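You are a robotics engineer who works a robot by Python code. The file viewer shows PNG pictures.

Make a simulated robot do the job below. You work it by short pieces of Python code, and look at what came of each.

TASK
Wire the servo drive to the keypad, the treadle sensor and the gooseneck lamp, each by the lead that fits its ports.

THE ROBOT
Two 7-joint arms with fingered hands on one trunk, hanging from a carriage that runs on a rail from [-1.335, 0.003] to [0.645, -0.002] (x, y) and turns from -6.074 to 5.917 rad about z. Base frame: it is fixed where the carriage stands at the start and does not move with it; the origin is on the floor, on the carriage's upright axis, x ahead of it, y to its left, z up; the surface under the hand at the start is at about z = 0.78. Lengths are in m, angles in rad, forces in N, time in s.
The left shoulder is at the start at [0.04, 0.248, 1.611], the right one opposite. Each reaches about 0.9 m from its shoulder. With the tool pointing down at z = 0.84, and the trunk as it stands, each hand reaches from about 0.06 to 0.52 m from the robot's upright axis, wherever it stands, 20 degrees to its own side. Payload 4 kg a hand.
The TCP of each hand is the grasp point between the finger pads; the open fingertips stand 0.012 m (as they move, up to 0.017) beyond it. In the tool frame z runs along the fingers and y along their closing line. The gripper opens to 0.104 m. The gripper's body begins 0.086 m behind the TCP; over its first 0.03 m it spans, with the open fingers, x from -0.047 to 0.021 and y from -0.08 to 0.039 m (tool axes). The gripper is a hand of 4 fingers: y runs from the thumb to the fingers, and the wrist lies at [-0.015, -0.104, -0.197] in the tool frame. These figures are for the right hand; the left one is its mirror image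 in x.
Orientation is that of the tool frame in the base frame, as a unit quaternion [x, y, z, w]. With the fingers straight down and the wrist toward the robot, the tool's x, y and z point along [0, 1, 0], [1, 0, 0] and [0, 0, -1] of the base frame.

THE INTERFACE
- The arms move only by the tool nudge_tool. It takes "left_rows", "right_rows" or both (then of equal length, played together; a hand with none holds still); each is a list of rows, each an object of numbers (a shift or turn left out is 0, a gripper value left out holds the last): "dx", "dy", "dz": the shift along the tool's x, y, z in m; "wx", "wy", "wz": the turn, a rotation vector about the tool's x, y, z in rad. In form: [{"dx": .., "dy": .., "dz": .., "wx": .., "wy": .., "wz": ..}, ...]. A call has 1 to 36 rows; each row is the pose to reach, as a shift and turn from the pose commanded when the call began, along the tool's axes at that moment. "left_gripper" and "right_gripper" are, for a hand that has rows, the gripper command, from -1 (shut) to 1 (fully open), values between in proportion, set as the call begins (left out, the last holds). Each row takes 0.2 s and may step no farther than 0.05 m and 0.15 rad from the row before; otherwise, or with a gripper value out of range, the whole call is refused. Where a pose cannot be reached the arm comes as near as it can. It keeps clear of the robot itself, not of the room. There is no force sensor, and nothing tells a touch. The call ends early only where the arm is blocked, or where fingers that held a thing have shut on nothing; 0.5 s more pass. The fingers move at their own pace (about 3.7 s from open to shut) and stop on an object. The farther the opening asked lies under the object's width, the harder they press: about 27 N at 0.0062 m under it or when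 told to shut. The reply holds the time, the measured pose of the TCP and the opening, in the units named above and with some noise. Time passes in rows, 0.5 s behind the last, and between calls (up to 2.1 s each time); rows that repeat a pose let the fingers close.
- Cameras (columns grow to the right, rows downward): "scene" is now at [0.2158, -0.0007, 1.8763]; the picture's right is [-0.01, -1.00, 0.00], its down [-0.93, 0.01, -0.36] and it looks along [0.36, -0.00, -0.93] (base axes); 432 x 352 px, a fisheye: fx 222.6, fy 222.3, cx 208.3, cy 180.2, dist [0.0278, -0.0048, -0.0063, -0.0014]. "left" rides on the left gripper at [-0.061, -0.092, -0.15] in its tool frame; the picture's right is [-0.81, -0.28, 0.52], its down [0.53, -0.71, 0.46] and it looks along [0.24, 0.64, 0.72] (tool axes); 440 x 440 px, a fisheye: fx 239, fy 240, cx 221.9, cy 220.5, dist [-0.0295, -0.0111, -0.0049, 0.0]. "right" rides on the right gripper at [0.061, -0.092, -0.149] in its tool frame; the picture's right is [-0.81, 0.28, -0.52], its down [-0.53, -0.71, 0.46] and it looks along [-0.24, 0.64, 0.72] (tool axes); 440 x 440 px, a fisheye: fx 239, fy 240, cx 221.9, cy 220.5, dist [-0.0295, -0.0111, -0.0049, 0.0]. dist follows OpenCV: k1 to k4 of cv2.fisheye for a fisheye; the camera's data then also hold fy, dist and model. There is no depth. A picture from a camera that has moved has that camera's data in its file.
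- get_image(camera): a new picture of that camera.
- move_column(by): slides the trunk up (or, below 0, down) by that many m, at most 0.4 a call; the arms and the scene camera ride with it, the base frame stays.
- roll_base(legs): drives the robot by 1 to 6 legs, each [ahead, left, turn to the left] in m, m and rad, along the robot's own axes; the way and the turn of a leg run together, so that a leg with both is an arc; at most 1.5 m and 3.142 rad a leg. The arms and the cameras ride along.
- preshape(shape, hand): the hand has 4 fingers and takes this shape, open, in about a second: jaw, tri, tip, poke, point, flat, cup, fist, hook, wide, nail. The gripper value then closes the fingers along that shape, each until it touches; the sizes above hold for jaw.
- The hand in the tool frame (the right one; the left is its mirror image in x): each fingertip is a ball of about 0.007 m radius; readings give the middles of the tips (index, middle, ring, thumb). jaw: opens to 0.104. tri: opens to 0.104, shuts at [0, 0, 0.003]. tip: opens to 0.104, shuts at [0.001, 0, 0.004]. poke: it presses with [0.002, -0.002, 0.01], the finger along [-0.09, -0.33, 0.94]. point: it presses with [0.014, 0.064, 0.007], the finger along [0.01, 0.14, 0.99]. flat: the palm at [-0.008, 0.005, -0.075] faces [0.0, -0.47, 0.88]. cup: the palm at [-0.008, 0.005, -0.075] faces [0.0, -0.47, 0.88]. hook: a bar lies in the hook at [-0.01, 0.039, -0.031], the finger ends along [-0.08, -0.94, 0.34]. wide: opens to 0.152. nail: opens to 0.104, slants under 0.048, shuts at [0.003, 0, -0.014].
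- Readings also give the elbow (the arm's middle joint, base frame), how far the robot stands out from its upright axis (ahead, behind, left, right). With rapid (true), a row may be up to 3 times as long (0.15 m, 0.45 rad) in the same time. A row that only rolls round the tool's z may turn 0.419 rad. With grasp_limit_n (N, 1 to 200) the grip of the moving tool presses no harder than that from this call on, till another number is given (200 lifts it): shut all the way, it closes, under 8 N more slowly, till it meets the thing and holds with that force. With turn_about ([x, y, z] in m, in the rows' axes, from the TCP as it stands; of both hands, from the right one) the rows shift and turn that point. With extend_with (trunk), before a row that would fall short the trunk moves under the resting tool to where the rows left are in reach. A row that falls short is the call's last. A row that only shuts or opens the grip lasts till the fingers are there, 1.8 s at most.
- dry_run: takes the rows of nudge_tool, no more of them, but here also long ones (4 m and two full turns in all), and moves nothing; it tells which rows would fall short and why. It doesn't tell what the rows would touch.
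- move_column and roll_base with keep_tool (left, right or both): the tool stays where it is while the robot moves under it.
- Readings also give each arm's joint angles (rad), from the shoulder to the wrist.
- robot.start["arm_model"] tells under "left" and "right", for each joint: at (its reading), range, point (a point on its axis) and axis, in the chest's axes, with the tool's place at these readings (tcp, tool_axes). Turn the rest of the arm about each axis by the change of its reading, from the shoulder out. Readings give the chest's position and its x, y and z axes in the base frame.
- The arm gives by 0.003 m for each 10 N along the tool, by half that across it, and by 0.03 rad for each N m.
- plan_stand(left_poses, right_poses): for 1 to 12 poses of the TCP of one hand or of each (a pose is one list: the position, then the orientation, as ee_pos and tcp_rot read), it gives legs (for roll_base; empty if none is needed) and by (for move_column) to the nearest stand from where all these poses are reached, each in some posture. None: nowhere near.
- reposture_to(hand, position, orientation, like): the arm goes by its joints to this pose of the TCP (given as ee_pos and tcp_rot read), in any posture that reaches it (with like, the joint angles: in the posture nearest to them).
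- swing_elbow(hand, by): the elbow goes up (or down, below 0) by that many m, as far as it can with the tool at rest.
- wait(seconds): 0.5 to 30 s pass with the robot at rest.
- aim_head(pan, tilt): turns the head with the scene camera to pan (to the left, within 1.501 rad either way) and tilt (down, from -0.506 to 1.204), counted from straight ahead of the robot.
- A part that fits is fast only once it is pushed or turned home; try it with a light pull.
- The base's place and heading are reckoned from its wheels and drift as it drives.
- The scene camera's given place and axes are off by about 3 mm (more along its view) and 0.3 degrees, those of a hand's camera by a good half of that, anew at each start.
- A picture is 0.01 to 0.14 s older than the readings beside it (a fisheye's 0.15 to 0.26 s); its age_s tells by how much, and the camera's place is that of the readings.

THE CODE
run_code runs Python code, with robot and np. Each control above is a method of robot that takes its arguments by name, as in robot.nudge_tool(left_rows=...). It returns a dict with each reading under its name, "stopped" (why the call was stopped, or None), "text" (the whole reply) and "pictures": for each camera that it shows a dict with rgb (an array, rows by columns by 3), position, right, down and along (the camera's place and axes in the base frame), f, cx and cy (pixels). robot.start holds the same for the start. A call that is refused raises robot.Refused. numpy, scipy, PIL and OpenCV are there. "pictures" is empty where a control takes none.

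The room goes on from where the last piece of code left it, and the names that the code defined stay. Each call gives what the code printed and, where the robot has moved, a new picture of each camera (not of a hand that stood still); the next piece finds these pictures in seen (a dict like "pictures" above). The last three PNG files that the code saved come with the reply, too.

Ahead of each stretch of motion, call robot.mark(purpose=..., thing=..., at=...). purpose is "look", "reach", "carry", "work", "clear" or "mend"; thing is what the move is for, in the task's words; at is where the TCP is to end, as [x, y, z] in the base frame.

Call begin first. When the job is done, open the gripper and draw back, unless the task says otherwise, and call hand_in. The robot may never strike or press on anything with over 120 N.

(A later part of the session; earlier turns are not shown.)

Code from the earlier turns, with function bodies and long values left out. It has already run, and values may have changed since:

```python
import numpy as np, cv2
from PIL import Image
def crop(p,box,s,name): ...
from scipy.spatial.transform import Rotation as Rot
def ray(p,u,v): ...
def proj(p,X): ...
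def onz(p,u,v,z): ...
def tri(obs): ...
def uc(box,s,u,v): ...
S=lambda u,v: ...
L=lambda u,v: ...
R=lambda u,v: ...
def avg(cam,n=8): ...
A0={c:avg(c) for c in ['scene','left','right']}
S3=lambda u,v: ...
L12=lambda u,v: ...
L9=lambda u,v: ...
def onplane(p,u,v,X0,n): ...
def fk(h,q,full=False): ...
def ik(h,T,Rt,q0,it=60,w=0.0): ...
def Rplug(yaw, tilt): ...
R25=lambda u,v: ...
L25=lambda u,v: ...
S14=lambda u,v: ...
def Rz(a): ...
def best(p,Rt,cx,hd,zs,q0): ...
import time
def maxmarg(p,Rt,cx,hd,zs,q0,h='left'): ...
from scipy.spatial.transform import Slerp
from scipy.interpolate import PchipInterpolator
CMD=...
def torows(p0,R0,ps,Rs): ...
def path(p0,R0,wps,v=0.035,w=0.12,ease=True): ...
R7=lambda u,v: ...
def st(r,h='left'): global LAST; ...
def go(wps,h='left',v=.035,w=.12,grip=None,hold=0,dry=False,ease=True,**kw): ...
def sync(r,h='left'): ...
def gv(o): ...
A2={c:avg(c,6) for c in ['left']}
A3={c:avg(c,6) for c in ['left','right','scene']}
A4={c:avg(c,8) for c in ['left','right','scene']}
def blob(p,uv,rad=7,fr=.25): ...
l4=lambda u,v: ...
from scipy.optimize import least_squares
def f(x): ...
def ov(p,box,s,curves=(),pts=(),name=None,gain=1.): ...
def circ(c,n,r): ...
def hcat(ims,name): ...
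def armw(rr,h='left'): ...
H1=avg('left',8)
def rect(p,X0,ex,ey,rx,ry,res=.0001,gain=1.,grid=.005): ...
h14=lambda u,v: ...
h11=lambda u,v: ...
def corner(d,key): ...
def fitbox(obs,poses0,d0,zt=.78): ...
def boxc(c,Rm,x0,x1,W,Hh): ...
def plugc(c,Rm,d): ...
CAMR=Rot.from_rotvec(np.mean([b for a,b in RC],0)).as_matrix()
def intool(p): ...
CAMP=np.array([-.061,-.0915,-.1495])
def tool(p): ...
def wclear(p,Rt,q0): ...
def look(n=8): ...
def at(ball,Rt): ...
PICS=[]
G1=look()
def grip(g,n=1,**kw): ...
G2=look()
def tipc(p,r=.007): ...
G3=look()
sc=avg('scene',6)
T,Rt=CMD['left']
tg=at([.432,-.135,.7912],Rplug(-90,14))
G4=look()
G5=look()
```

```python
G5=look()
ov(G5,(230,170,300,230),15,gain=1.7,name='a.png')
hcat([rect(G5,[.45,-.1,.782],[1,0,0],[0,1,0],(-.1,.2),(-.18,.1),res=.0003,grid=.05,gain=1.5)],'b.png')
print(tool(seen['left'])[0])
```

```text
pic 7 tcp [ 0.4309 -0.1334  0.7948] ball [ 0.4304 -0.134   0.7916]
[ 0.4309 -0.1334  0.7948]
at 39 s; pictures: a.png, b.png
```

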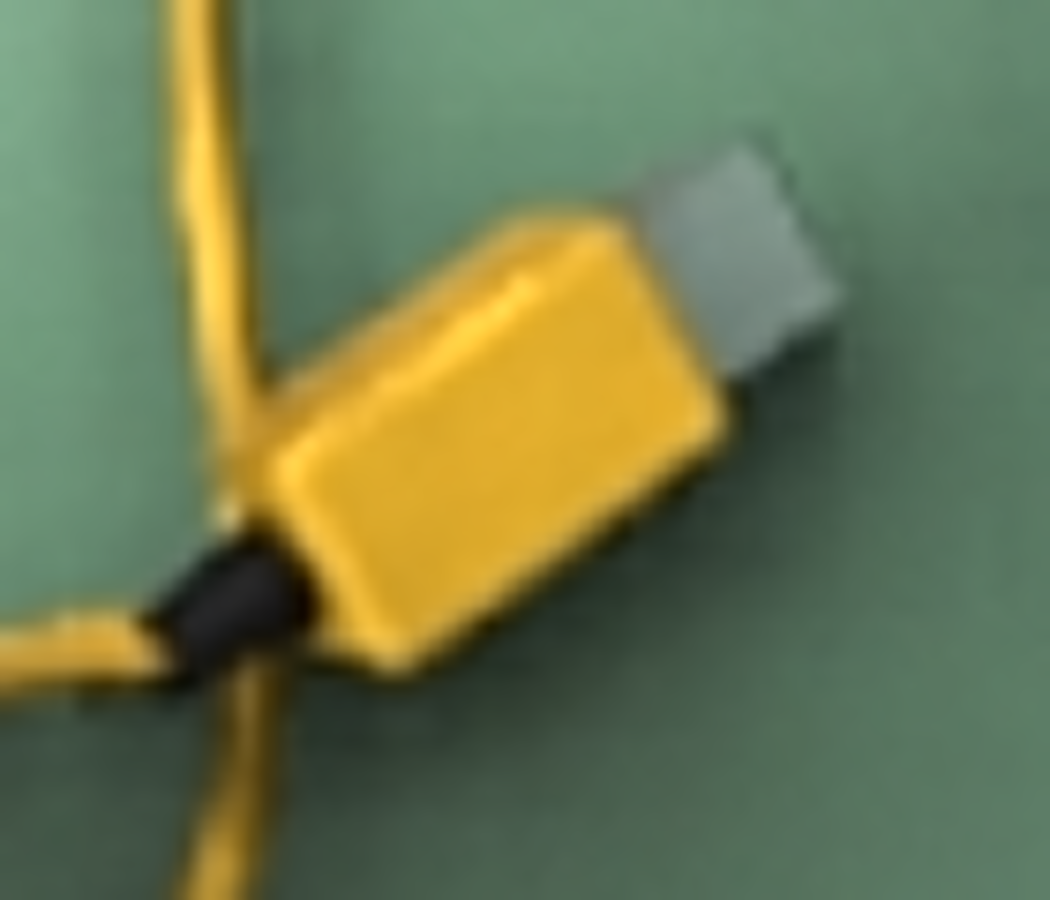

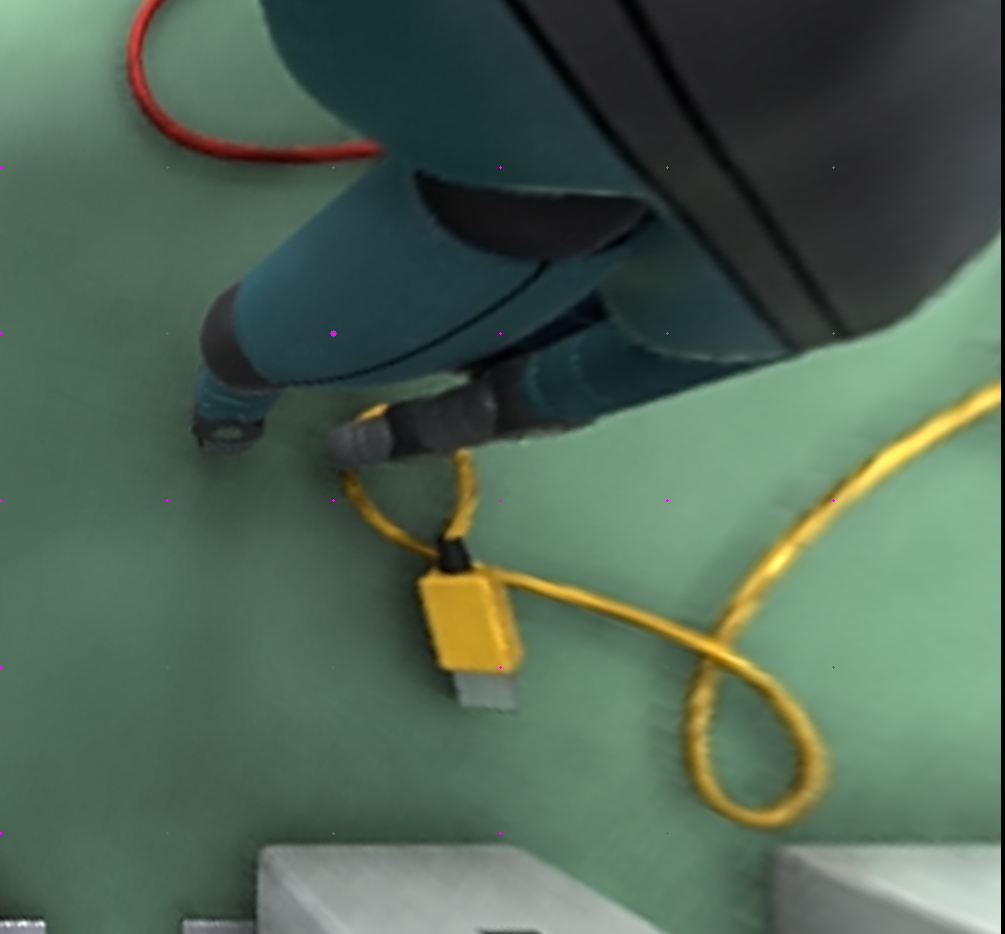

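```python
DY=np.array([.027,.015,.0122,.0118,.012,.0085])  # flat: Y is the wide way
def fit6(obs,d,c0,R0,zprior=None):
    def f(x):
        Rm=R0@Rot.from_rotvec(x[3:]).as_matrix()
        o=np.concatenate([proj(pic,x[:3]+Rm@corner(d,k))-uv for pic,k,uv in obs])
        return o if zprior is None else np.r_[o,(x[2]-zprior)/.002]
    s=least_squares(f,np.r_[c0,0,0,0],x_scale=[.001]*3+[.03]*3);Rm=R0@Rot.from_rotvec(s.x[3:]).as_matrix()
    print('c',s.x[:3],'yaw,pitch,roll',Rot.from_matrix(Rm).as_euler('ZYX',degrees=True).round(1),'rms',np.sqrt(np.mean(s.fun**2)).round(2));return s.x[:3],Rm
g15=lambda u,v:np.array(uc((230,170),15,u,v))
o=[(G5,k,g15(*uv)) for k,uv in {('B','r',1,1):(272,460),('B','f',1,1):(615,210),('B','f',-1,1):(738,430),('B','r',-1,1):(400,685),('B','f',1,-1):(520,208),('T','f',1,1):(745,138),('T','f',-1,1):(848,298),('T','r',-1,1):(722,385)}.items()]
c,Rm=fit6(o,DY,[.485,-.2,.788],Rz(-80))
ov(G5,(230,170,300,230),15,plugc(c,Rm,DY),gain=1.7,name='a.png')
for k in [('B',a,b,cc) for a in 'rf' for b in(1,-1) for cc in(1,-1)]: print(k,c+Rm@corner(DY,k))
sc=avg('scene',8);rt=avg('right',8)
hcat([ov(sc,(105,250,150,290),14,plugc(c,Rm,DY)),ov(rt,(0,40,90,150),6,plugc(c,Rm,DY))],'b.png')
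```

```text
c [ 0.4838 -0.1958  0.7938] yaw,pitch,roll [-71.5   3.2  55.4] rms 0.45
('B', 'r', 1, 1) [ 0.4747 -0.171   0.8049]
('B', 'r', 1, -1) [ 0.4841 -0.1675  0.798 ]
('B', 'r', -1, 1) [ 0.4664 -0.1731  0.7926]
('B', 'r', -1, -1) [ 0.4758 -0.1695  0.7857]
('B', 'f', 1, 1) [ 0.4832 -0.1966  0.8034]
('B', 'f', 1, -1) [ 0.4926 -0.193   0.7965]
('B', 'f', -1, 1) [ 0.4749 -0.1986  0.7911]
('B', 'f', -1, -1) [ 0.4843 -0.1951  0.7842]
at 39 s; pictures: a.png, b.png
```

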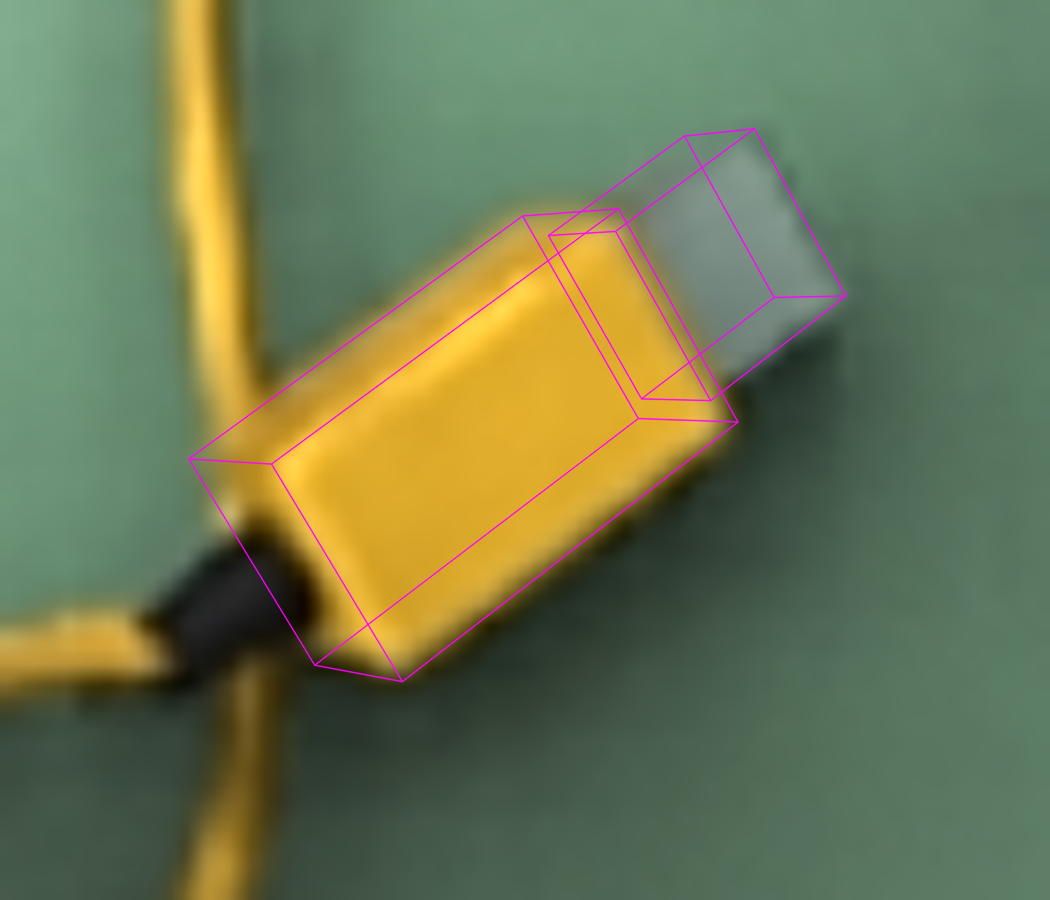

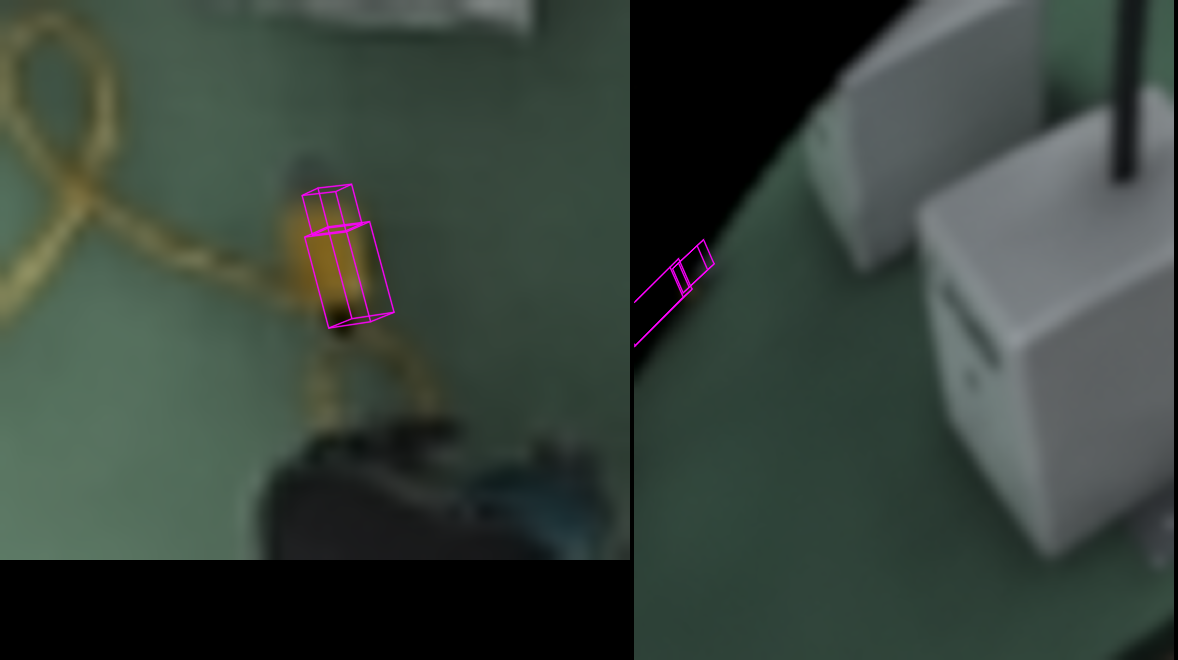

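```python
from scipy.sparse import lil_matrix
print(np.abs(PICS[6]['f32']-PICS[7]['f32'])[170:230,230:300].max())
MASK=np.zeros((440,440),np.uint8);cv2.circle(MASK,(222,220),256,1,-1)
cv2.fillPoly(MASK,[np.array([(0,80),(25,100),(20,183),(45,193),(62,183),(140,155),(172,158),(205,205),(232,240),(268,243),(270,275),(250,305),(200,320),(145,282),(95,350),(60,405),(0,420)])],0)
MASK[:2]=0;MASK[-2:]=0;MASK[:,:2]=0;MASK[:,-2:]=0
def setcam(p,x):
    if 'pos0' not in p: p['pos0']=np.array(p['position']);p['M0']=np.array([p[k] for k in('right','down','along')]).T
    Rm=Rot.from_rotvec(x[3:]).as_matrix();Rt0=p['M0']@CAMR.T;T0=p['pos0']-Rt0@CAMP
    p['x']=np.array(x);p['T']=T0+x[:3];p['R']=Rm@Rt0;p['position']=p['T']+p['R']@CAMP;p['right'],p['down'],p['along']=(Rm@p['M0']).T
def prep(p):
    if 'lg' in p: return
    f=p['f32'];p['lg']=np.log(f.mean(2)+8).astype(np.float32)
    r_,g_,b_=[cv2.GaussianBlur(f[...,i],(0,0),.7) for i in range(3)]
    green=(g_>1.1*r_)&(g_>1.07*b_)&(b_>.85*r_)&(g_>35)
    col=(r_>1.35*b_+5)|(b_>1.4*r_+5)
    p['mt']=(cv2.erode(green.astype(np.uint8),np.ones((7,7),np.uint8))*MASK).astype(np.float32)
    p['mf']=(cv2.erode((~col).astype(np.uint8),np.ones((3,3),np.uint8))*MASK).astype(np.float32)
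    if 'x' not in p: setcam(p,np.zeros(6))
def samp(p,X,ex,ey,nx,ny,res,key):
    G=X+(np.arange(-nx,nx+1)*res)[None,:,None]*ex+(np.arange(-ny,ny+1)*res)[:,None,None]*ey
    uv=proj(p,G).astype(np.float32)
    return cv2.remap(p['lg'],uv[...,0],uv[...,1],cv2.INTER_CUBIC),cv2.remap(p[key],uv[...,0],uv[...,1],cv2.INTER_LINEAR)>.99
VIEWS=[A0['left'],A2['left'],A3['left'],A4['left'],H1,G1,G2,G3,G5]
for p in VIEWS: prep(p)
A0['left']['loose']=A2['left']['loose']=True
EX,EY,EZ=np.eye(3)
def bandp(a,m,s1,s2):
    m=m.astype(np.float32);g=lambda s:cv2.GaussianBlur(a*m,(0,0),s)/np.maximum(cv2.GaussianBlur(m,(0,0),s),1e-3)
    return (g(s1)-g(s2))*m
ims=[]
for p in VIEWS:
    a,m=samp(p,np.array([.7,-.05,.78]),EX,-EY,230,115,.002,'mt');ims.append(np.clip(128+bandp(a,m,1,4)*6000,0,255).astype(np.uint8))
Image.fromarray(np.block([ims[0:3],ims[3:6],ims[6:9]])).save('a.png')
Image.fromarray(np.concatenate([rect(p,[.65,-.2547,.82],[-1,0,0],[0,0,1],(-.37,.4),(-.05,.05),res=.0006,grid=.05,gain=1.2) for p in VIEWS if p is not G2])).save('b.png')
```

```text
2.375
at 39 s; pictures: a.png, b.png
```

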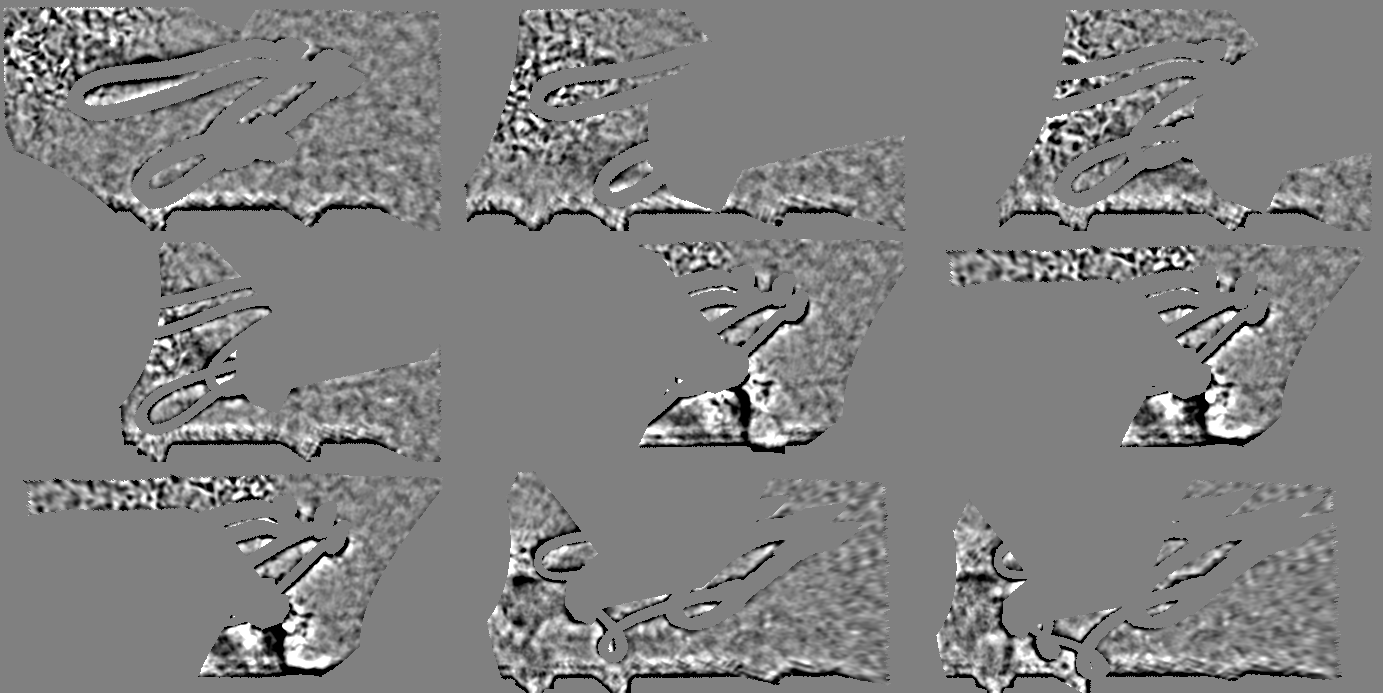

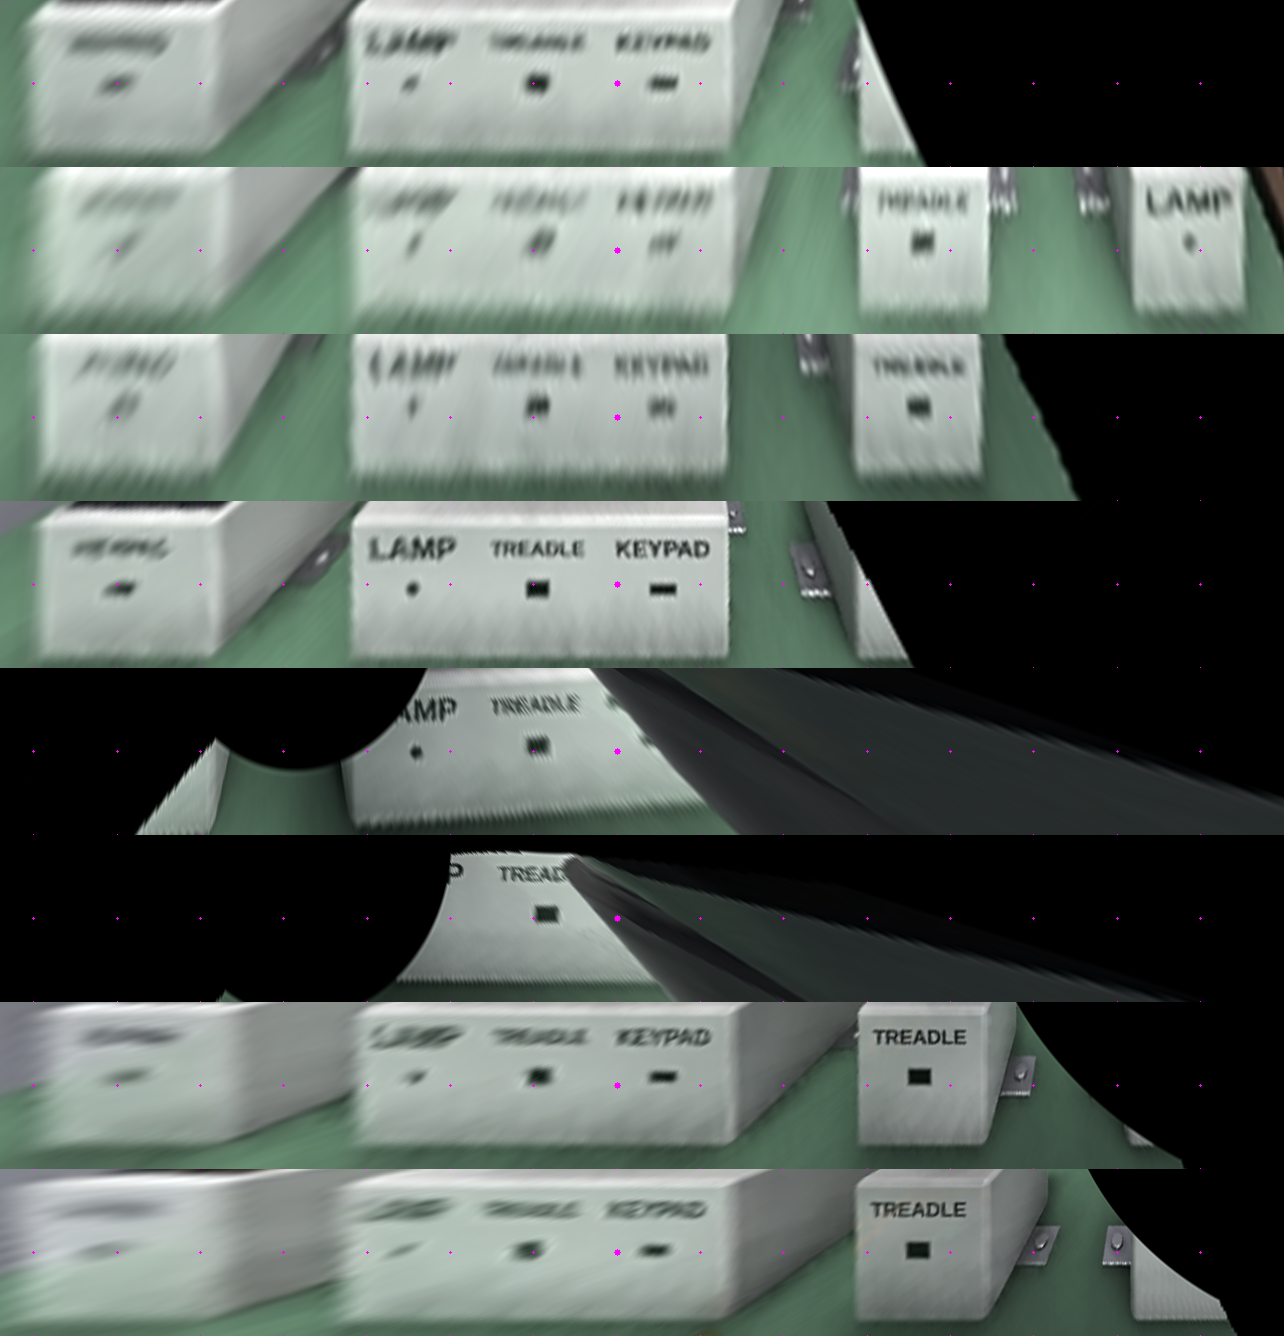

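```python
_k=A0['left']['dist'];_t=np.linspace(0,1.45,4000);_td=_t*(1+_k[0]*_t**2+_k[1]*_t**4+_k[2]*_t**6)
def rays(p,U,V):
    x=(U-p['cx'])/p['f'];y=(V-p['cy'])/p['fy'];td=np.maximum(np.hypot(x,y),1e-9);t=np.interp(td,_td,_t);s=np.sin(t)/td
    return (x*s)[...,None]*p['right']+(y*s)[...,None]*p['down']+np.cos(t)[...,None]*p['along']
PORT={'key':.947,'dL':.773,'dT':.698,'dK':.6225,'tre':.4685,'lamp':.307}
FY=-.2547;ZT=.78
def darkc(p,X,hx,hz):
    for it in range(3):
        a,m=samp(p,X,EX,EZ,int(hx/.0003),int(hz/.0003),.0003,'mf')
        if m.mean()<.93:return None
        a=np.exp(a);Z,Xg=np.mgrid[:a.shape[0],:a.shape[1]];Z=(Z-a.shape[0]//2)*.0003;Xg=(Xg-a.shape[1]//2)*.0003
        B=np.stack([np.ones_like(Z),Z,Xg],-1);s=m&(a>np.percentile(a,35))
        for _ in range(3):
            bg=B@np.linalg.lstsq(B[s],a[s],rcond=None)[0];s=m&(a>bg*.97)
        d=np.clip(1-a/bg,0,1)*m;d=np.clip(d-.15*d.max(),0,.6*d.max())
        X=X+EX*(d*Xg).sum()/d.sum()+EZ*(d*Z).sum()/d.sum()
    return X
def match(L,p,S=4):
    t=L['t'];n=L['n'];o,d=ray(t,*L['uv']);X=o+d*((L['X']-o)@n)/(d@n)
    v=p['position']-X
    if v@n/np.linalg.norm(v)<(.1 if L['k']=='mf' else .3):return None
    cs=proj(p,X+np.array([a*L['h'][0]*L['ex']+b*L['h'][1]*L['ey'] for a in(-1,1) for b in(-1,1)]))
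    u0,v0=np.floor(cs.min(0)).astype(int)-2;u1,v1=np.ceil(cs.max(0)).astype(int)+3
    if min(u0,v0)<S or max(u1,v1)>440-S:return None
    ss=3;V,U=np.mgrid[:(v1-v0)*ss,:(u1-u0)*ss];U=u0+(U+.5)/ss-.5;V=v0+(V+.5)/ss-.5
    D=rays(p,U,V);G=p['position']+D*((-v@n)/(D@n))[...,None]
    ins=(np.abs((G-X)@L['ex'])<L['h'][0])&(np.abs((G-X)@L['ey'])<L['h'][1])
    uv=proj(t,G).astype(np.float32);sz=(int(u1-u0),int(v1-v0))
    a=cv2.resize(cv2.remap(np.exp(t['lg']),uv[...,0],uv[...,1],cv2.INTER_CUBIC),sz,interpolation=cv2.INTER_AREA)
    m=cv2.resize(cv2.remap(t[L['k']],uv[...,0],uv[...,1],cv2.INTER_LINEAR)*ins,sz,interpolation=cv2.INTER_AREA)>.6
    m&=cv2.erode(p[L['k']],np.ones((3,3),np.uint8))[v0:v1,u0:u1]>.5
    if m.sum()<(25 if L['k']=='mf' else 200) or m.sum()<.7*ins.sum()/9:return None
    if L['k']=='mt':
        s2=max(2.,np.sqrt(m.sum())/12)
        a=bandp(np.log(np.maximum(a,1)),m,.7,s2);I=bandp(p['lg'],p['mt']>.5,.7,s2)
    else: a=cv2.GaussianBlur(a,(0,0),.7);I=cv2.GaussianBlur(np.exp(p['lg']),(0,0),.6)
    av=a[m]-a[m].mean();av/=np.linalg.norm(av)+1e-9;Vm,Um=np.nonzero(m);Um=(Um+u0).astype(np.float32)[None];Vm=(Vm+v0).astype(np.float32)[None]
    def nc(du,dv):
        b=cv2.remap(I,Um+np.float32(du),Vm+np.float32(dv),cv2.INTER_CUBIC)[0];b=b-b.mean();return float(b@av/(np.linalg.norm(b)+1e-9))
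    sc_,du,dv=max((nc(i,j),i,j) for i in range(-S,S+1) for j in range(-S,S+1))
    if max(abs(du),abs(dv))==S:return None
    for h in(.5,.25,.125,.0625): sc_,du,dv=max((nc(du+i*h,dv+j*h),du+i*h,dv+j*h) for i in(-1,0,1) for j in(-1,0,1))
    if sc_<(.8 if L['k']=='mf' else .65):return None
    return proj(p,X)+[du,dv],sc_
def mkL(X,ex,ey,n,h,k,name=None):
    bestv=None
    for p in VIEWS:
        v=p['position']-X;q=(v@n)/np.linalg.norm(v)**3
        if (v@n)/np.linalg.norm(v)<.25: continue
        if k=='mt': q=-abs(np.linalg.norm(v)-.35)+(v@n)/np.linalg.norm(v)*.4
        if (bestv is None or q>bestv[0]) and samp(p,X,ex,ey,int(h[0]/.002),int(h[1]/.002),.002,k)[1].mean()>(.97 if k=='mf' else .8):bestv=(q,p)
    if bestv: return dict(X=X,ex=ex,ey=ey,n=n,h=h,k=k,t=bestv[1],uv=proj(bestv[1],X),name=name)
PX={k:np.array([x,FY,.821]) for k,x in PORT.items()}
def build(table=True):
    global LM
    LM=[]
    for k,X in PX.items():
        L=mkL(X,EX,EZ,EY,(.018,.012),'mf',k)
        if not L: continue
        Xc=darkc(L['t'],X,.016,.011)
        if Xc is None: continue
        L['X']=Xc;L['uv']=proj(L['t'],Xc);LM.append(L)
        for dx in(-.017,.017):
            L=mkL(Xc+[dx,0,.0238],EX,EZ,EY,(.016,.0095),'mf')
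            if L:LM.append(L)
    if table:
      for x in np.arange(.28,1.13,.045):
        for y in np.arange(-.19,.15,.045):
            L=mkL(np.array([x,y,ZT]),EX,EY,EZ,(.03,.03),'mt')
            if L:LM.append(L)
    for L in LM:
        L['obs']=[]
        for i,p in enumerate(VIEWS):
            o=(L['uv'],1.) if p is L['t'] else match(L,p)
            if o:L['obs'].append((i,*o))
    LM=[L for L in LM if len(L['obs'])>1 or L['name']]
    print(len(LM),'landmarks; per view face/table',[(sum(1 for L in LM if L['k']=='mf' for o in L['obs'] if o[0]==i),sum(1 for L in LM if L['k']=='mt' for o in L['obs'] if o[0]==i)) for i in range(len(VIEWS))])
CAL=np.zeros(6);CAMP0=CAMP.copy();CAMR0=CAMR.copy();FS=0.
def setcam(p,x):
    if 'pos0' not in p: p['pos0']=np.array(p['position']);p['M0']=np.array([p[k] for k in('right','down','along')]).T
    Rt0=p['M0']@CAMR0.T;T0=p['pos0']-Rt0@CAMP0;p['T0']=T0;p['R0']=Rt0
    p['x']=np.array(x);p['T']=T0+x[:3];p['R']=Rot.from_rotvec(x[3:]).as_matrix()@Rt0;p['position']=p['T']+p['R']@CAMP;p['right'],p['down'],p['along']=(p['R']@CAMR).T
CAM0=dict(A0['left']);CAM0.update(position=np.zeros(3),right=EX,down=EY,along=EZ)
def BA(verbose=True):
    global CAL,CAMP,CAMR,FY,ZT,FS
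    nv=len(VIEWS);nl=len(LM)
    for p in VIEWS:setcam(p,p['x'])
    ob=[(o[0],j,*o[1],.2 if L['k']=='mf' else .4) for j,L in enumerate(LM) for o in L['obs']];ob=np.array(ob);iv=ob[:,0].astype(int);il=ob[:,1].astype(int)
    face=np.array([L['k']=='mf' for L in LM]);T0=np.array([p['T0'] for p in VIEWS]);R0=np.array([p['R0'] for p in VIEWS])
    sg=np.array([[.003,.003,.001,.002,.002,.005] if p.get('loose') else [.001]*3+[.002]*3 for p in VIEWS])
    def pts(x):
        l=x[9+6*nv:].reshape(-1,2);return np.where(face[:,None],np.c_[l[:,0],x[6]+x[7]*(l[:,0]-.65),l[:,1]],np.c_[l,np.full(nl,x[8])])
    def rep(x):
        v=x[9:9+6*nv].reshape(-1,6);Rt=Rot.from_rotvec(v[:,3:]).as_matrix()@R0;C=T0+v[:,:3]+Rt@(CAMP0+x[:3]);M=Rt@Rot.from_rotvec(x[3:6]).as_matrix()@CAMR0
        return proj(CAM0,np.einsum('ni,nij->nj',pts(x)[il]-C[iv],M[iv]))-ob[:,2:4]
    def f(x):
        e=rep(x)/ob[:,4:5];n2=(e**2).sum(1,keepdims=True)+1e-12;e=e*np.sqrt(2*np.log1p(n2/2)/n2)
        return np.r_[e.ravel(),(x[9:9+6*nv].reshape(-1,6)/sg).ravel(),x[:3]/.002,x[3:6]/.003]
    x0=np.r_[CAL,FY,FS,ZT,np.ravel([p['x'] for p in VIEWS]),np.ravel([L['X'][[0,2]] if L['k']=='mf' else L['X'][:2] for L in LM])]
    x=x0.copy();lam=1e-3
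    for it in range(25):
        f0=f(x);J=np.zeros((len(f0),len(x)));no=len(ob)
        for a in range(9): y=x.copy();y[a]+=1e-6;J[:,a]=(f(y)-f0)/1e-6
        for a in range(6):
            y=x.copy();y[9+a:9+6*nv:6]+=1e-6;d=(f(y)-f0)/1e-6
            J[np.arange(2*no),9+6*np.repeat(iv,2)+a]=d[:2*no];ii=6*np.arange(nv)+a;J[2*no+ii,9+ii]=d[2*no+ii]
        for a in range(2):
            y=x.copy();y[9+6*nv+a::2]+=1e-6;J[np.arange(2*no),9+6*nv+2*np.repeat(il,2)+a]=((f(y)-f0)/1e-6)[:2*no]
        Hs=J.T@J
        for _ in range(8):
            dx=-np.linalg.solve(Hs+lam*np.diag(np.diag(Hs))+np.eye(len(x)),J.T@f0)
            if (f(x+dx)**2).sum()<(f0**2).sum(): x=x+dx;lam/=5;break
            lam*=6
    sd=np.sqrt(np.diag(np.linalg.inv(Hs+np.eye(len(x)))))
    CAL=x[:6];FY,FS,ZT=x[6:9];CAMP=CAMP0+CAL[:3];CAMR=Rot.from_rotvec(CAL[3:]).as_matrix()@CAMR0
    for i,p in enumerate(VIEWS):setcam(p,x[9+6*i:15+6*i])
    for L,X in zip(LM,pts(x)):
        L['X']=X
        if L['name']:PX[L['name']]=X
    e=np.linalg.norm(rep(x),axis=1)
    print('med err face',np.median(e[face[il]]).round(3),'table',np.median(e[~face[il]]).round(3) if (~face).any() else None,'CAL',(CAL*1e3).round(1),'sd',(sd[:9]*1e3).round(1),'FY,FS,ZT',x[6:9])
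    if verbose:
        for i,p in enumerate(VIEWS):print(i,(p['x']*1e3).round(1))
        for k in PX:print(k,PX[k],'h',round((PX[k][2]-ZT)*1e3,1))
t0=time.time()
for it in range(3):
    build();BA(it==2)
print(time.time()-t0)
```

```text
43 landmarks; per view face/table [(10, 15), (12, 9), (14, 3), (11, 6), (3, 18), (2, 11), (2, 5), (8, 1), (10, 1)]
med err face 0.103 table 0.206 CAL [-0.4 -1.7 -0.5  2.1 -2.2  0.2] sd [1.  0.8 1.8 1.6 1.6 2.2 0.7 2.9 2.2] FY,FS,ZT [-0.2558 -0.0001  0.7786]
48 landmarks; per view face/table [(10, 14), (13, 9), (15, 4), (12, 6), (3, 23), (2, 15), (2, 16), (13, 1), (12, 0)]
med err face 0.083 table 0.161 CAL [-0.8 -1.9 -0.4  1.8 -1.7  0.1] sd [1.  0.8 1.8 1.6 1.6 2.2 0.7 2.8 2.2] FY,FS,ZT [-0.2562 -0.0004  0.7788]
48 landmarks; per view face/table [(10, 14), (13, 9), (15, 4), (12, 6), (3, 23), (2, 15), (2, 17), (13, 1), (12, 1)]
med err face 0.085 table 0.173 CAL [-0.8 -1.9 -0.5  2.  -2.   0.1] sd [1.  0.8 1.8 1.6 1.6 2.2 0.7 2.8 2.2] FY,FS,ZT [-0.2563 -0.0006  0.7788]
0 [ 2.7 -1.1 -0.6 -0.4  0.1 -0.3]
1 [ 1.9  0.7 -0.5  0.2  0.8  0.9]
2 [ 0.4  1.1 -1.4  0.6  0.2  1.5]
3 [ 0.5 -0.5  3.6 -1.8 -2.   2.7]
4 [ -0.4  -0.5   0.1  -4.3  -0.1 -14.1]
5 [1.5 0.7 0.3 2.1 0.  4.5]
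6 [-0.9 -0.4 -0.4  1.6  0.4  5.8]
7 [-1.5  1.1 -1.   0.4  0.7  0. ]
8 [-0.1 -1.3 -0.1 -0.2  0.6 -0.6]
key [ 0.9468 -0.2564  0.8218] h 43.0
dL [ 0.7714 -0.2563  0.8224] h 43.6
dT [ 0.696  -0.2563  0.8229] h 44.1
dK [ 0.621  -0.2562  0.8228] h 44.1
tre [ 0.4658 -0.2561  0.8232] h 44.4
lamp [ 0.3048 -0.256   0.8239] h 45.2
8.48405122756958
at 39 s; pictures: none, as the robot has not moved
```

```python
def raw(p):
    q=dict(p);q['position']=p['pos0'];q['right'],q['down'],q['along']=p['M0'].T;return q
for p in (A4['left'],H1,G1,G2,G3,G5):print(p['position_sd']*1e3,p['along_sd']*1e3,p['age_s'])
ims=[rect(raw(p),[.7,.175,.779],[1,0,0],[0,1,0],(-.25,.5),(-.04,.04),res=.0006,grid=.02) for p in (A0['left'],H1,G1,G2)]
ims+=[rect(p,[.7,.175,.779],[1,0,0],[0,1,0],(-.25,.5),(-.04,.04),res=.0006,grid=.02) for p in (A0['left'],H1,G1,G2)]
Image.fromarray(np.concatenate(ims)).save('a.png')
hcat([ov(p,(60,370,260,440),3,gain=1.3) for p in (H1,G1)],'b.png')
for i,p in enumerate(VIEWS):
    print(i,[(L['name'] or 'txt',(proj(p,L['X'])-o[1]).round(2).tolist()) for L in LM if L['k']=='mf' for o in L['obs'] if o[0]==i and np.abs(proj(p,L['X'])-o[1]).max()>.25])
```

```text
[0. 0. 0.] [0. 0. 0.] 0.25
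[0. 0. 0.] [0. 0. 0.] 0.25
[0. 0. 0.] [0. 0. 0.] 0.246
[0. 0. 0.] [0. 0. 0.] 0.244
[0. 0. 0.] [0. 0. 0.] 0.235
[0. 0. 0.] [0. 0. 0.] 0.251
0 []
1 [('txt', [0.26, 0.62]), ('txt', [-0.24, -0.47])]
2 []
3 []
4 [('txt', [-0.0, -0.28]), ('txt', [-0.21, -0.28])]
5 []
6 []
7 []
8 [('txt', [-0.26, -0.06]), ('dK', [0.3, 0.12])]
at 39 s; pictures: a.png, b.png
```

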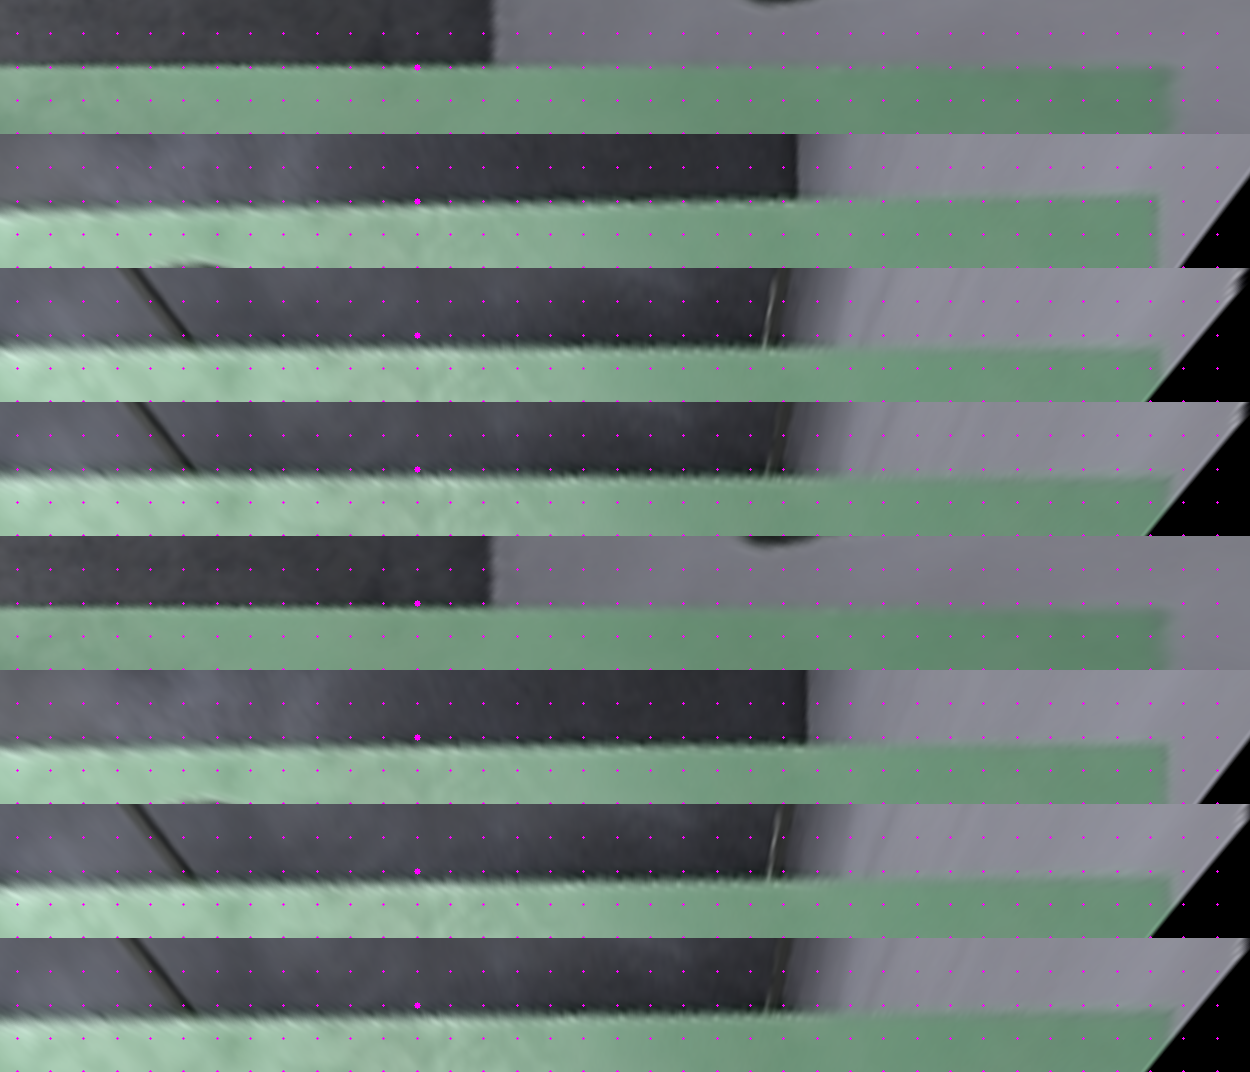

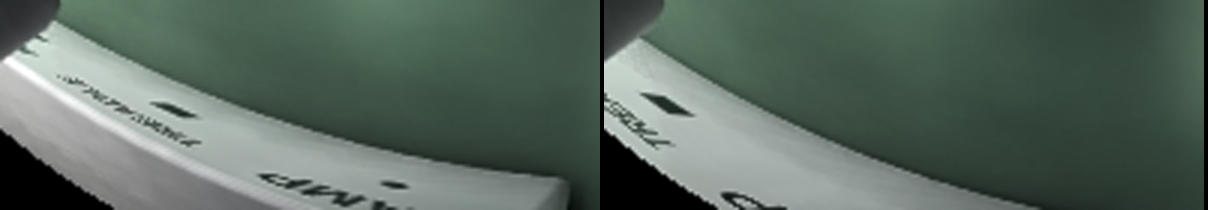

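```python
def path(p0,R0,wps,v=0.035,w=0.12,ease=True):
    P_=[p0]+[np.array(a,float) for a,b in wps];R_=[R0]+[b for a,b in wps];t=[0]
    vs=np.broadcast_to(v,len(wps))
    for i in range(len(wps)):
        t.append(t[-1]+max(np.linalg.norm(P_[i+1]-P_[i])/vs[i],Rot.from_matrix(R_[i].T@R_[i+1]).magnitude()/w,1e-3))
    if t[-1]<=1.: wt=np.array([.95,.05])
    else: wt=np.r_[.5,np.ones(max(0,int(np.ceil(t[-1]-1.05)))),.5,.05]
    s=np.minimum(np.cumsum(wt)/wt.sum()*t[-1],t[-1])
    return PchipInterpolator(t,np.array(P_))(s),Slerp(t,Rot.from_matrix(R_))(s).as_matrix()
BALL=np.array([-.0003,.0003,.0038])
_y=np.array([-.0018,.028,.0019]);_y/=np.linalg.norm(_y);RCG=Rot.from_rotvec(np.cross(EY,_y)).as_matrix()
def Rg(yaw,tilt=25): return Rplug(yaw,tilt)@RCG.T
def look(n=8,add=True):
    prev=None
    for i in range(8):
        a=cv2.GaussianBlur(robot.get_image(camera='left')['pictures']['left']['rgb'].astype(np.float32),(0,0),1.2)
        if prev is not None and np.abs(a-prev).max()<7: break
        prev=a
    p=avg('left',n);prep(p);CMD['left']=(p['T'],p['R']);p['tips']=np.array(LAST['left_fingertips']);p['ee']=np.array(LAST['left_ee_pos']);PICS.append(p)
    if add:VIEWS.append(p)
    print(' pic',len(PICS)-1,'settle',i,'tcp',p['T'],'ball',p['T']+p['R']@BALL);return p
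CMD['left']=(G5['T0'],G5['R0'])
tg=at([.490,-.194,.815],Rg(-71.5))
robot.mark(purpose='mend',thing='treadle sensor lead (yellow), first plug',at=tg[0].tolist())
r=go([(G5['T0']+[.003,-.004,.022],G5['R0']),tg],v=.022,grip=gv(.034))
G6=look()
hcat([ov(G6,(190,215,300,325),8,gain=1.6),],'a.png')
hcat([rect(G6,[.45,-.1,.782],[1,0,0],[0,1,0],(-.05,.15),(-.18,.0),res=.0002,grid=.01,gain=1.5)],'b.png')
```

```text
t 41.0 stopped None pos [0.4895, -0.1931, 0.8172] rot [0.539, 0.813, -0.108, 0.19] open 0.035
 q [-0.719, 0.188, -0.307, 1.944, -0.817, -1.51, 2.672] elbow [0.4719, 0.1474, 1.1391] chest [0.1705, -0.0003, 1.4012] [0.168, 0.0015, -1.573]
 tips [[-0.0009, 0.0245, 0.0041], [0.0093, -0.0045, -0.047], [0.0246, -0.0073, -0.0561], [0.0007, -0.0248, 0.0035]]
 err mm [ 0.6 -0.7 -1.1] rot [-0.0039  0.0037 -0.0031]
 pic 8 settle 2 tcp [ 0.4888 -0.1942  0.817 ] ball [ 0.4899 -0.1958  0.8137]
at 41 s; pictures: scene, left, a.png, b.png
```

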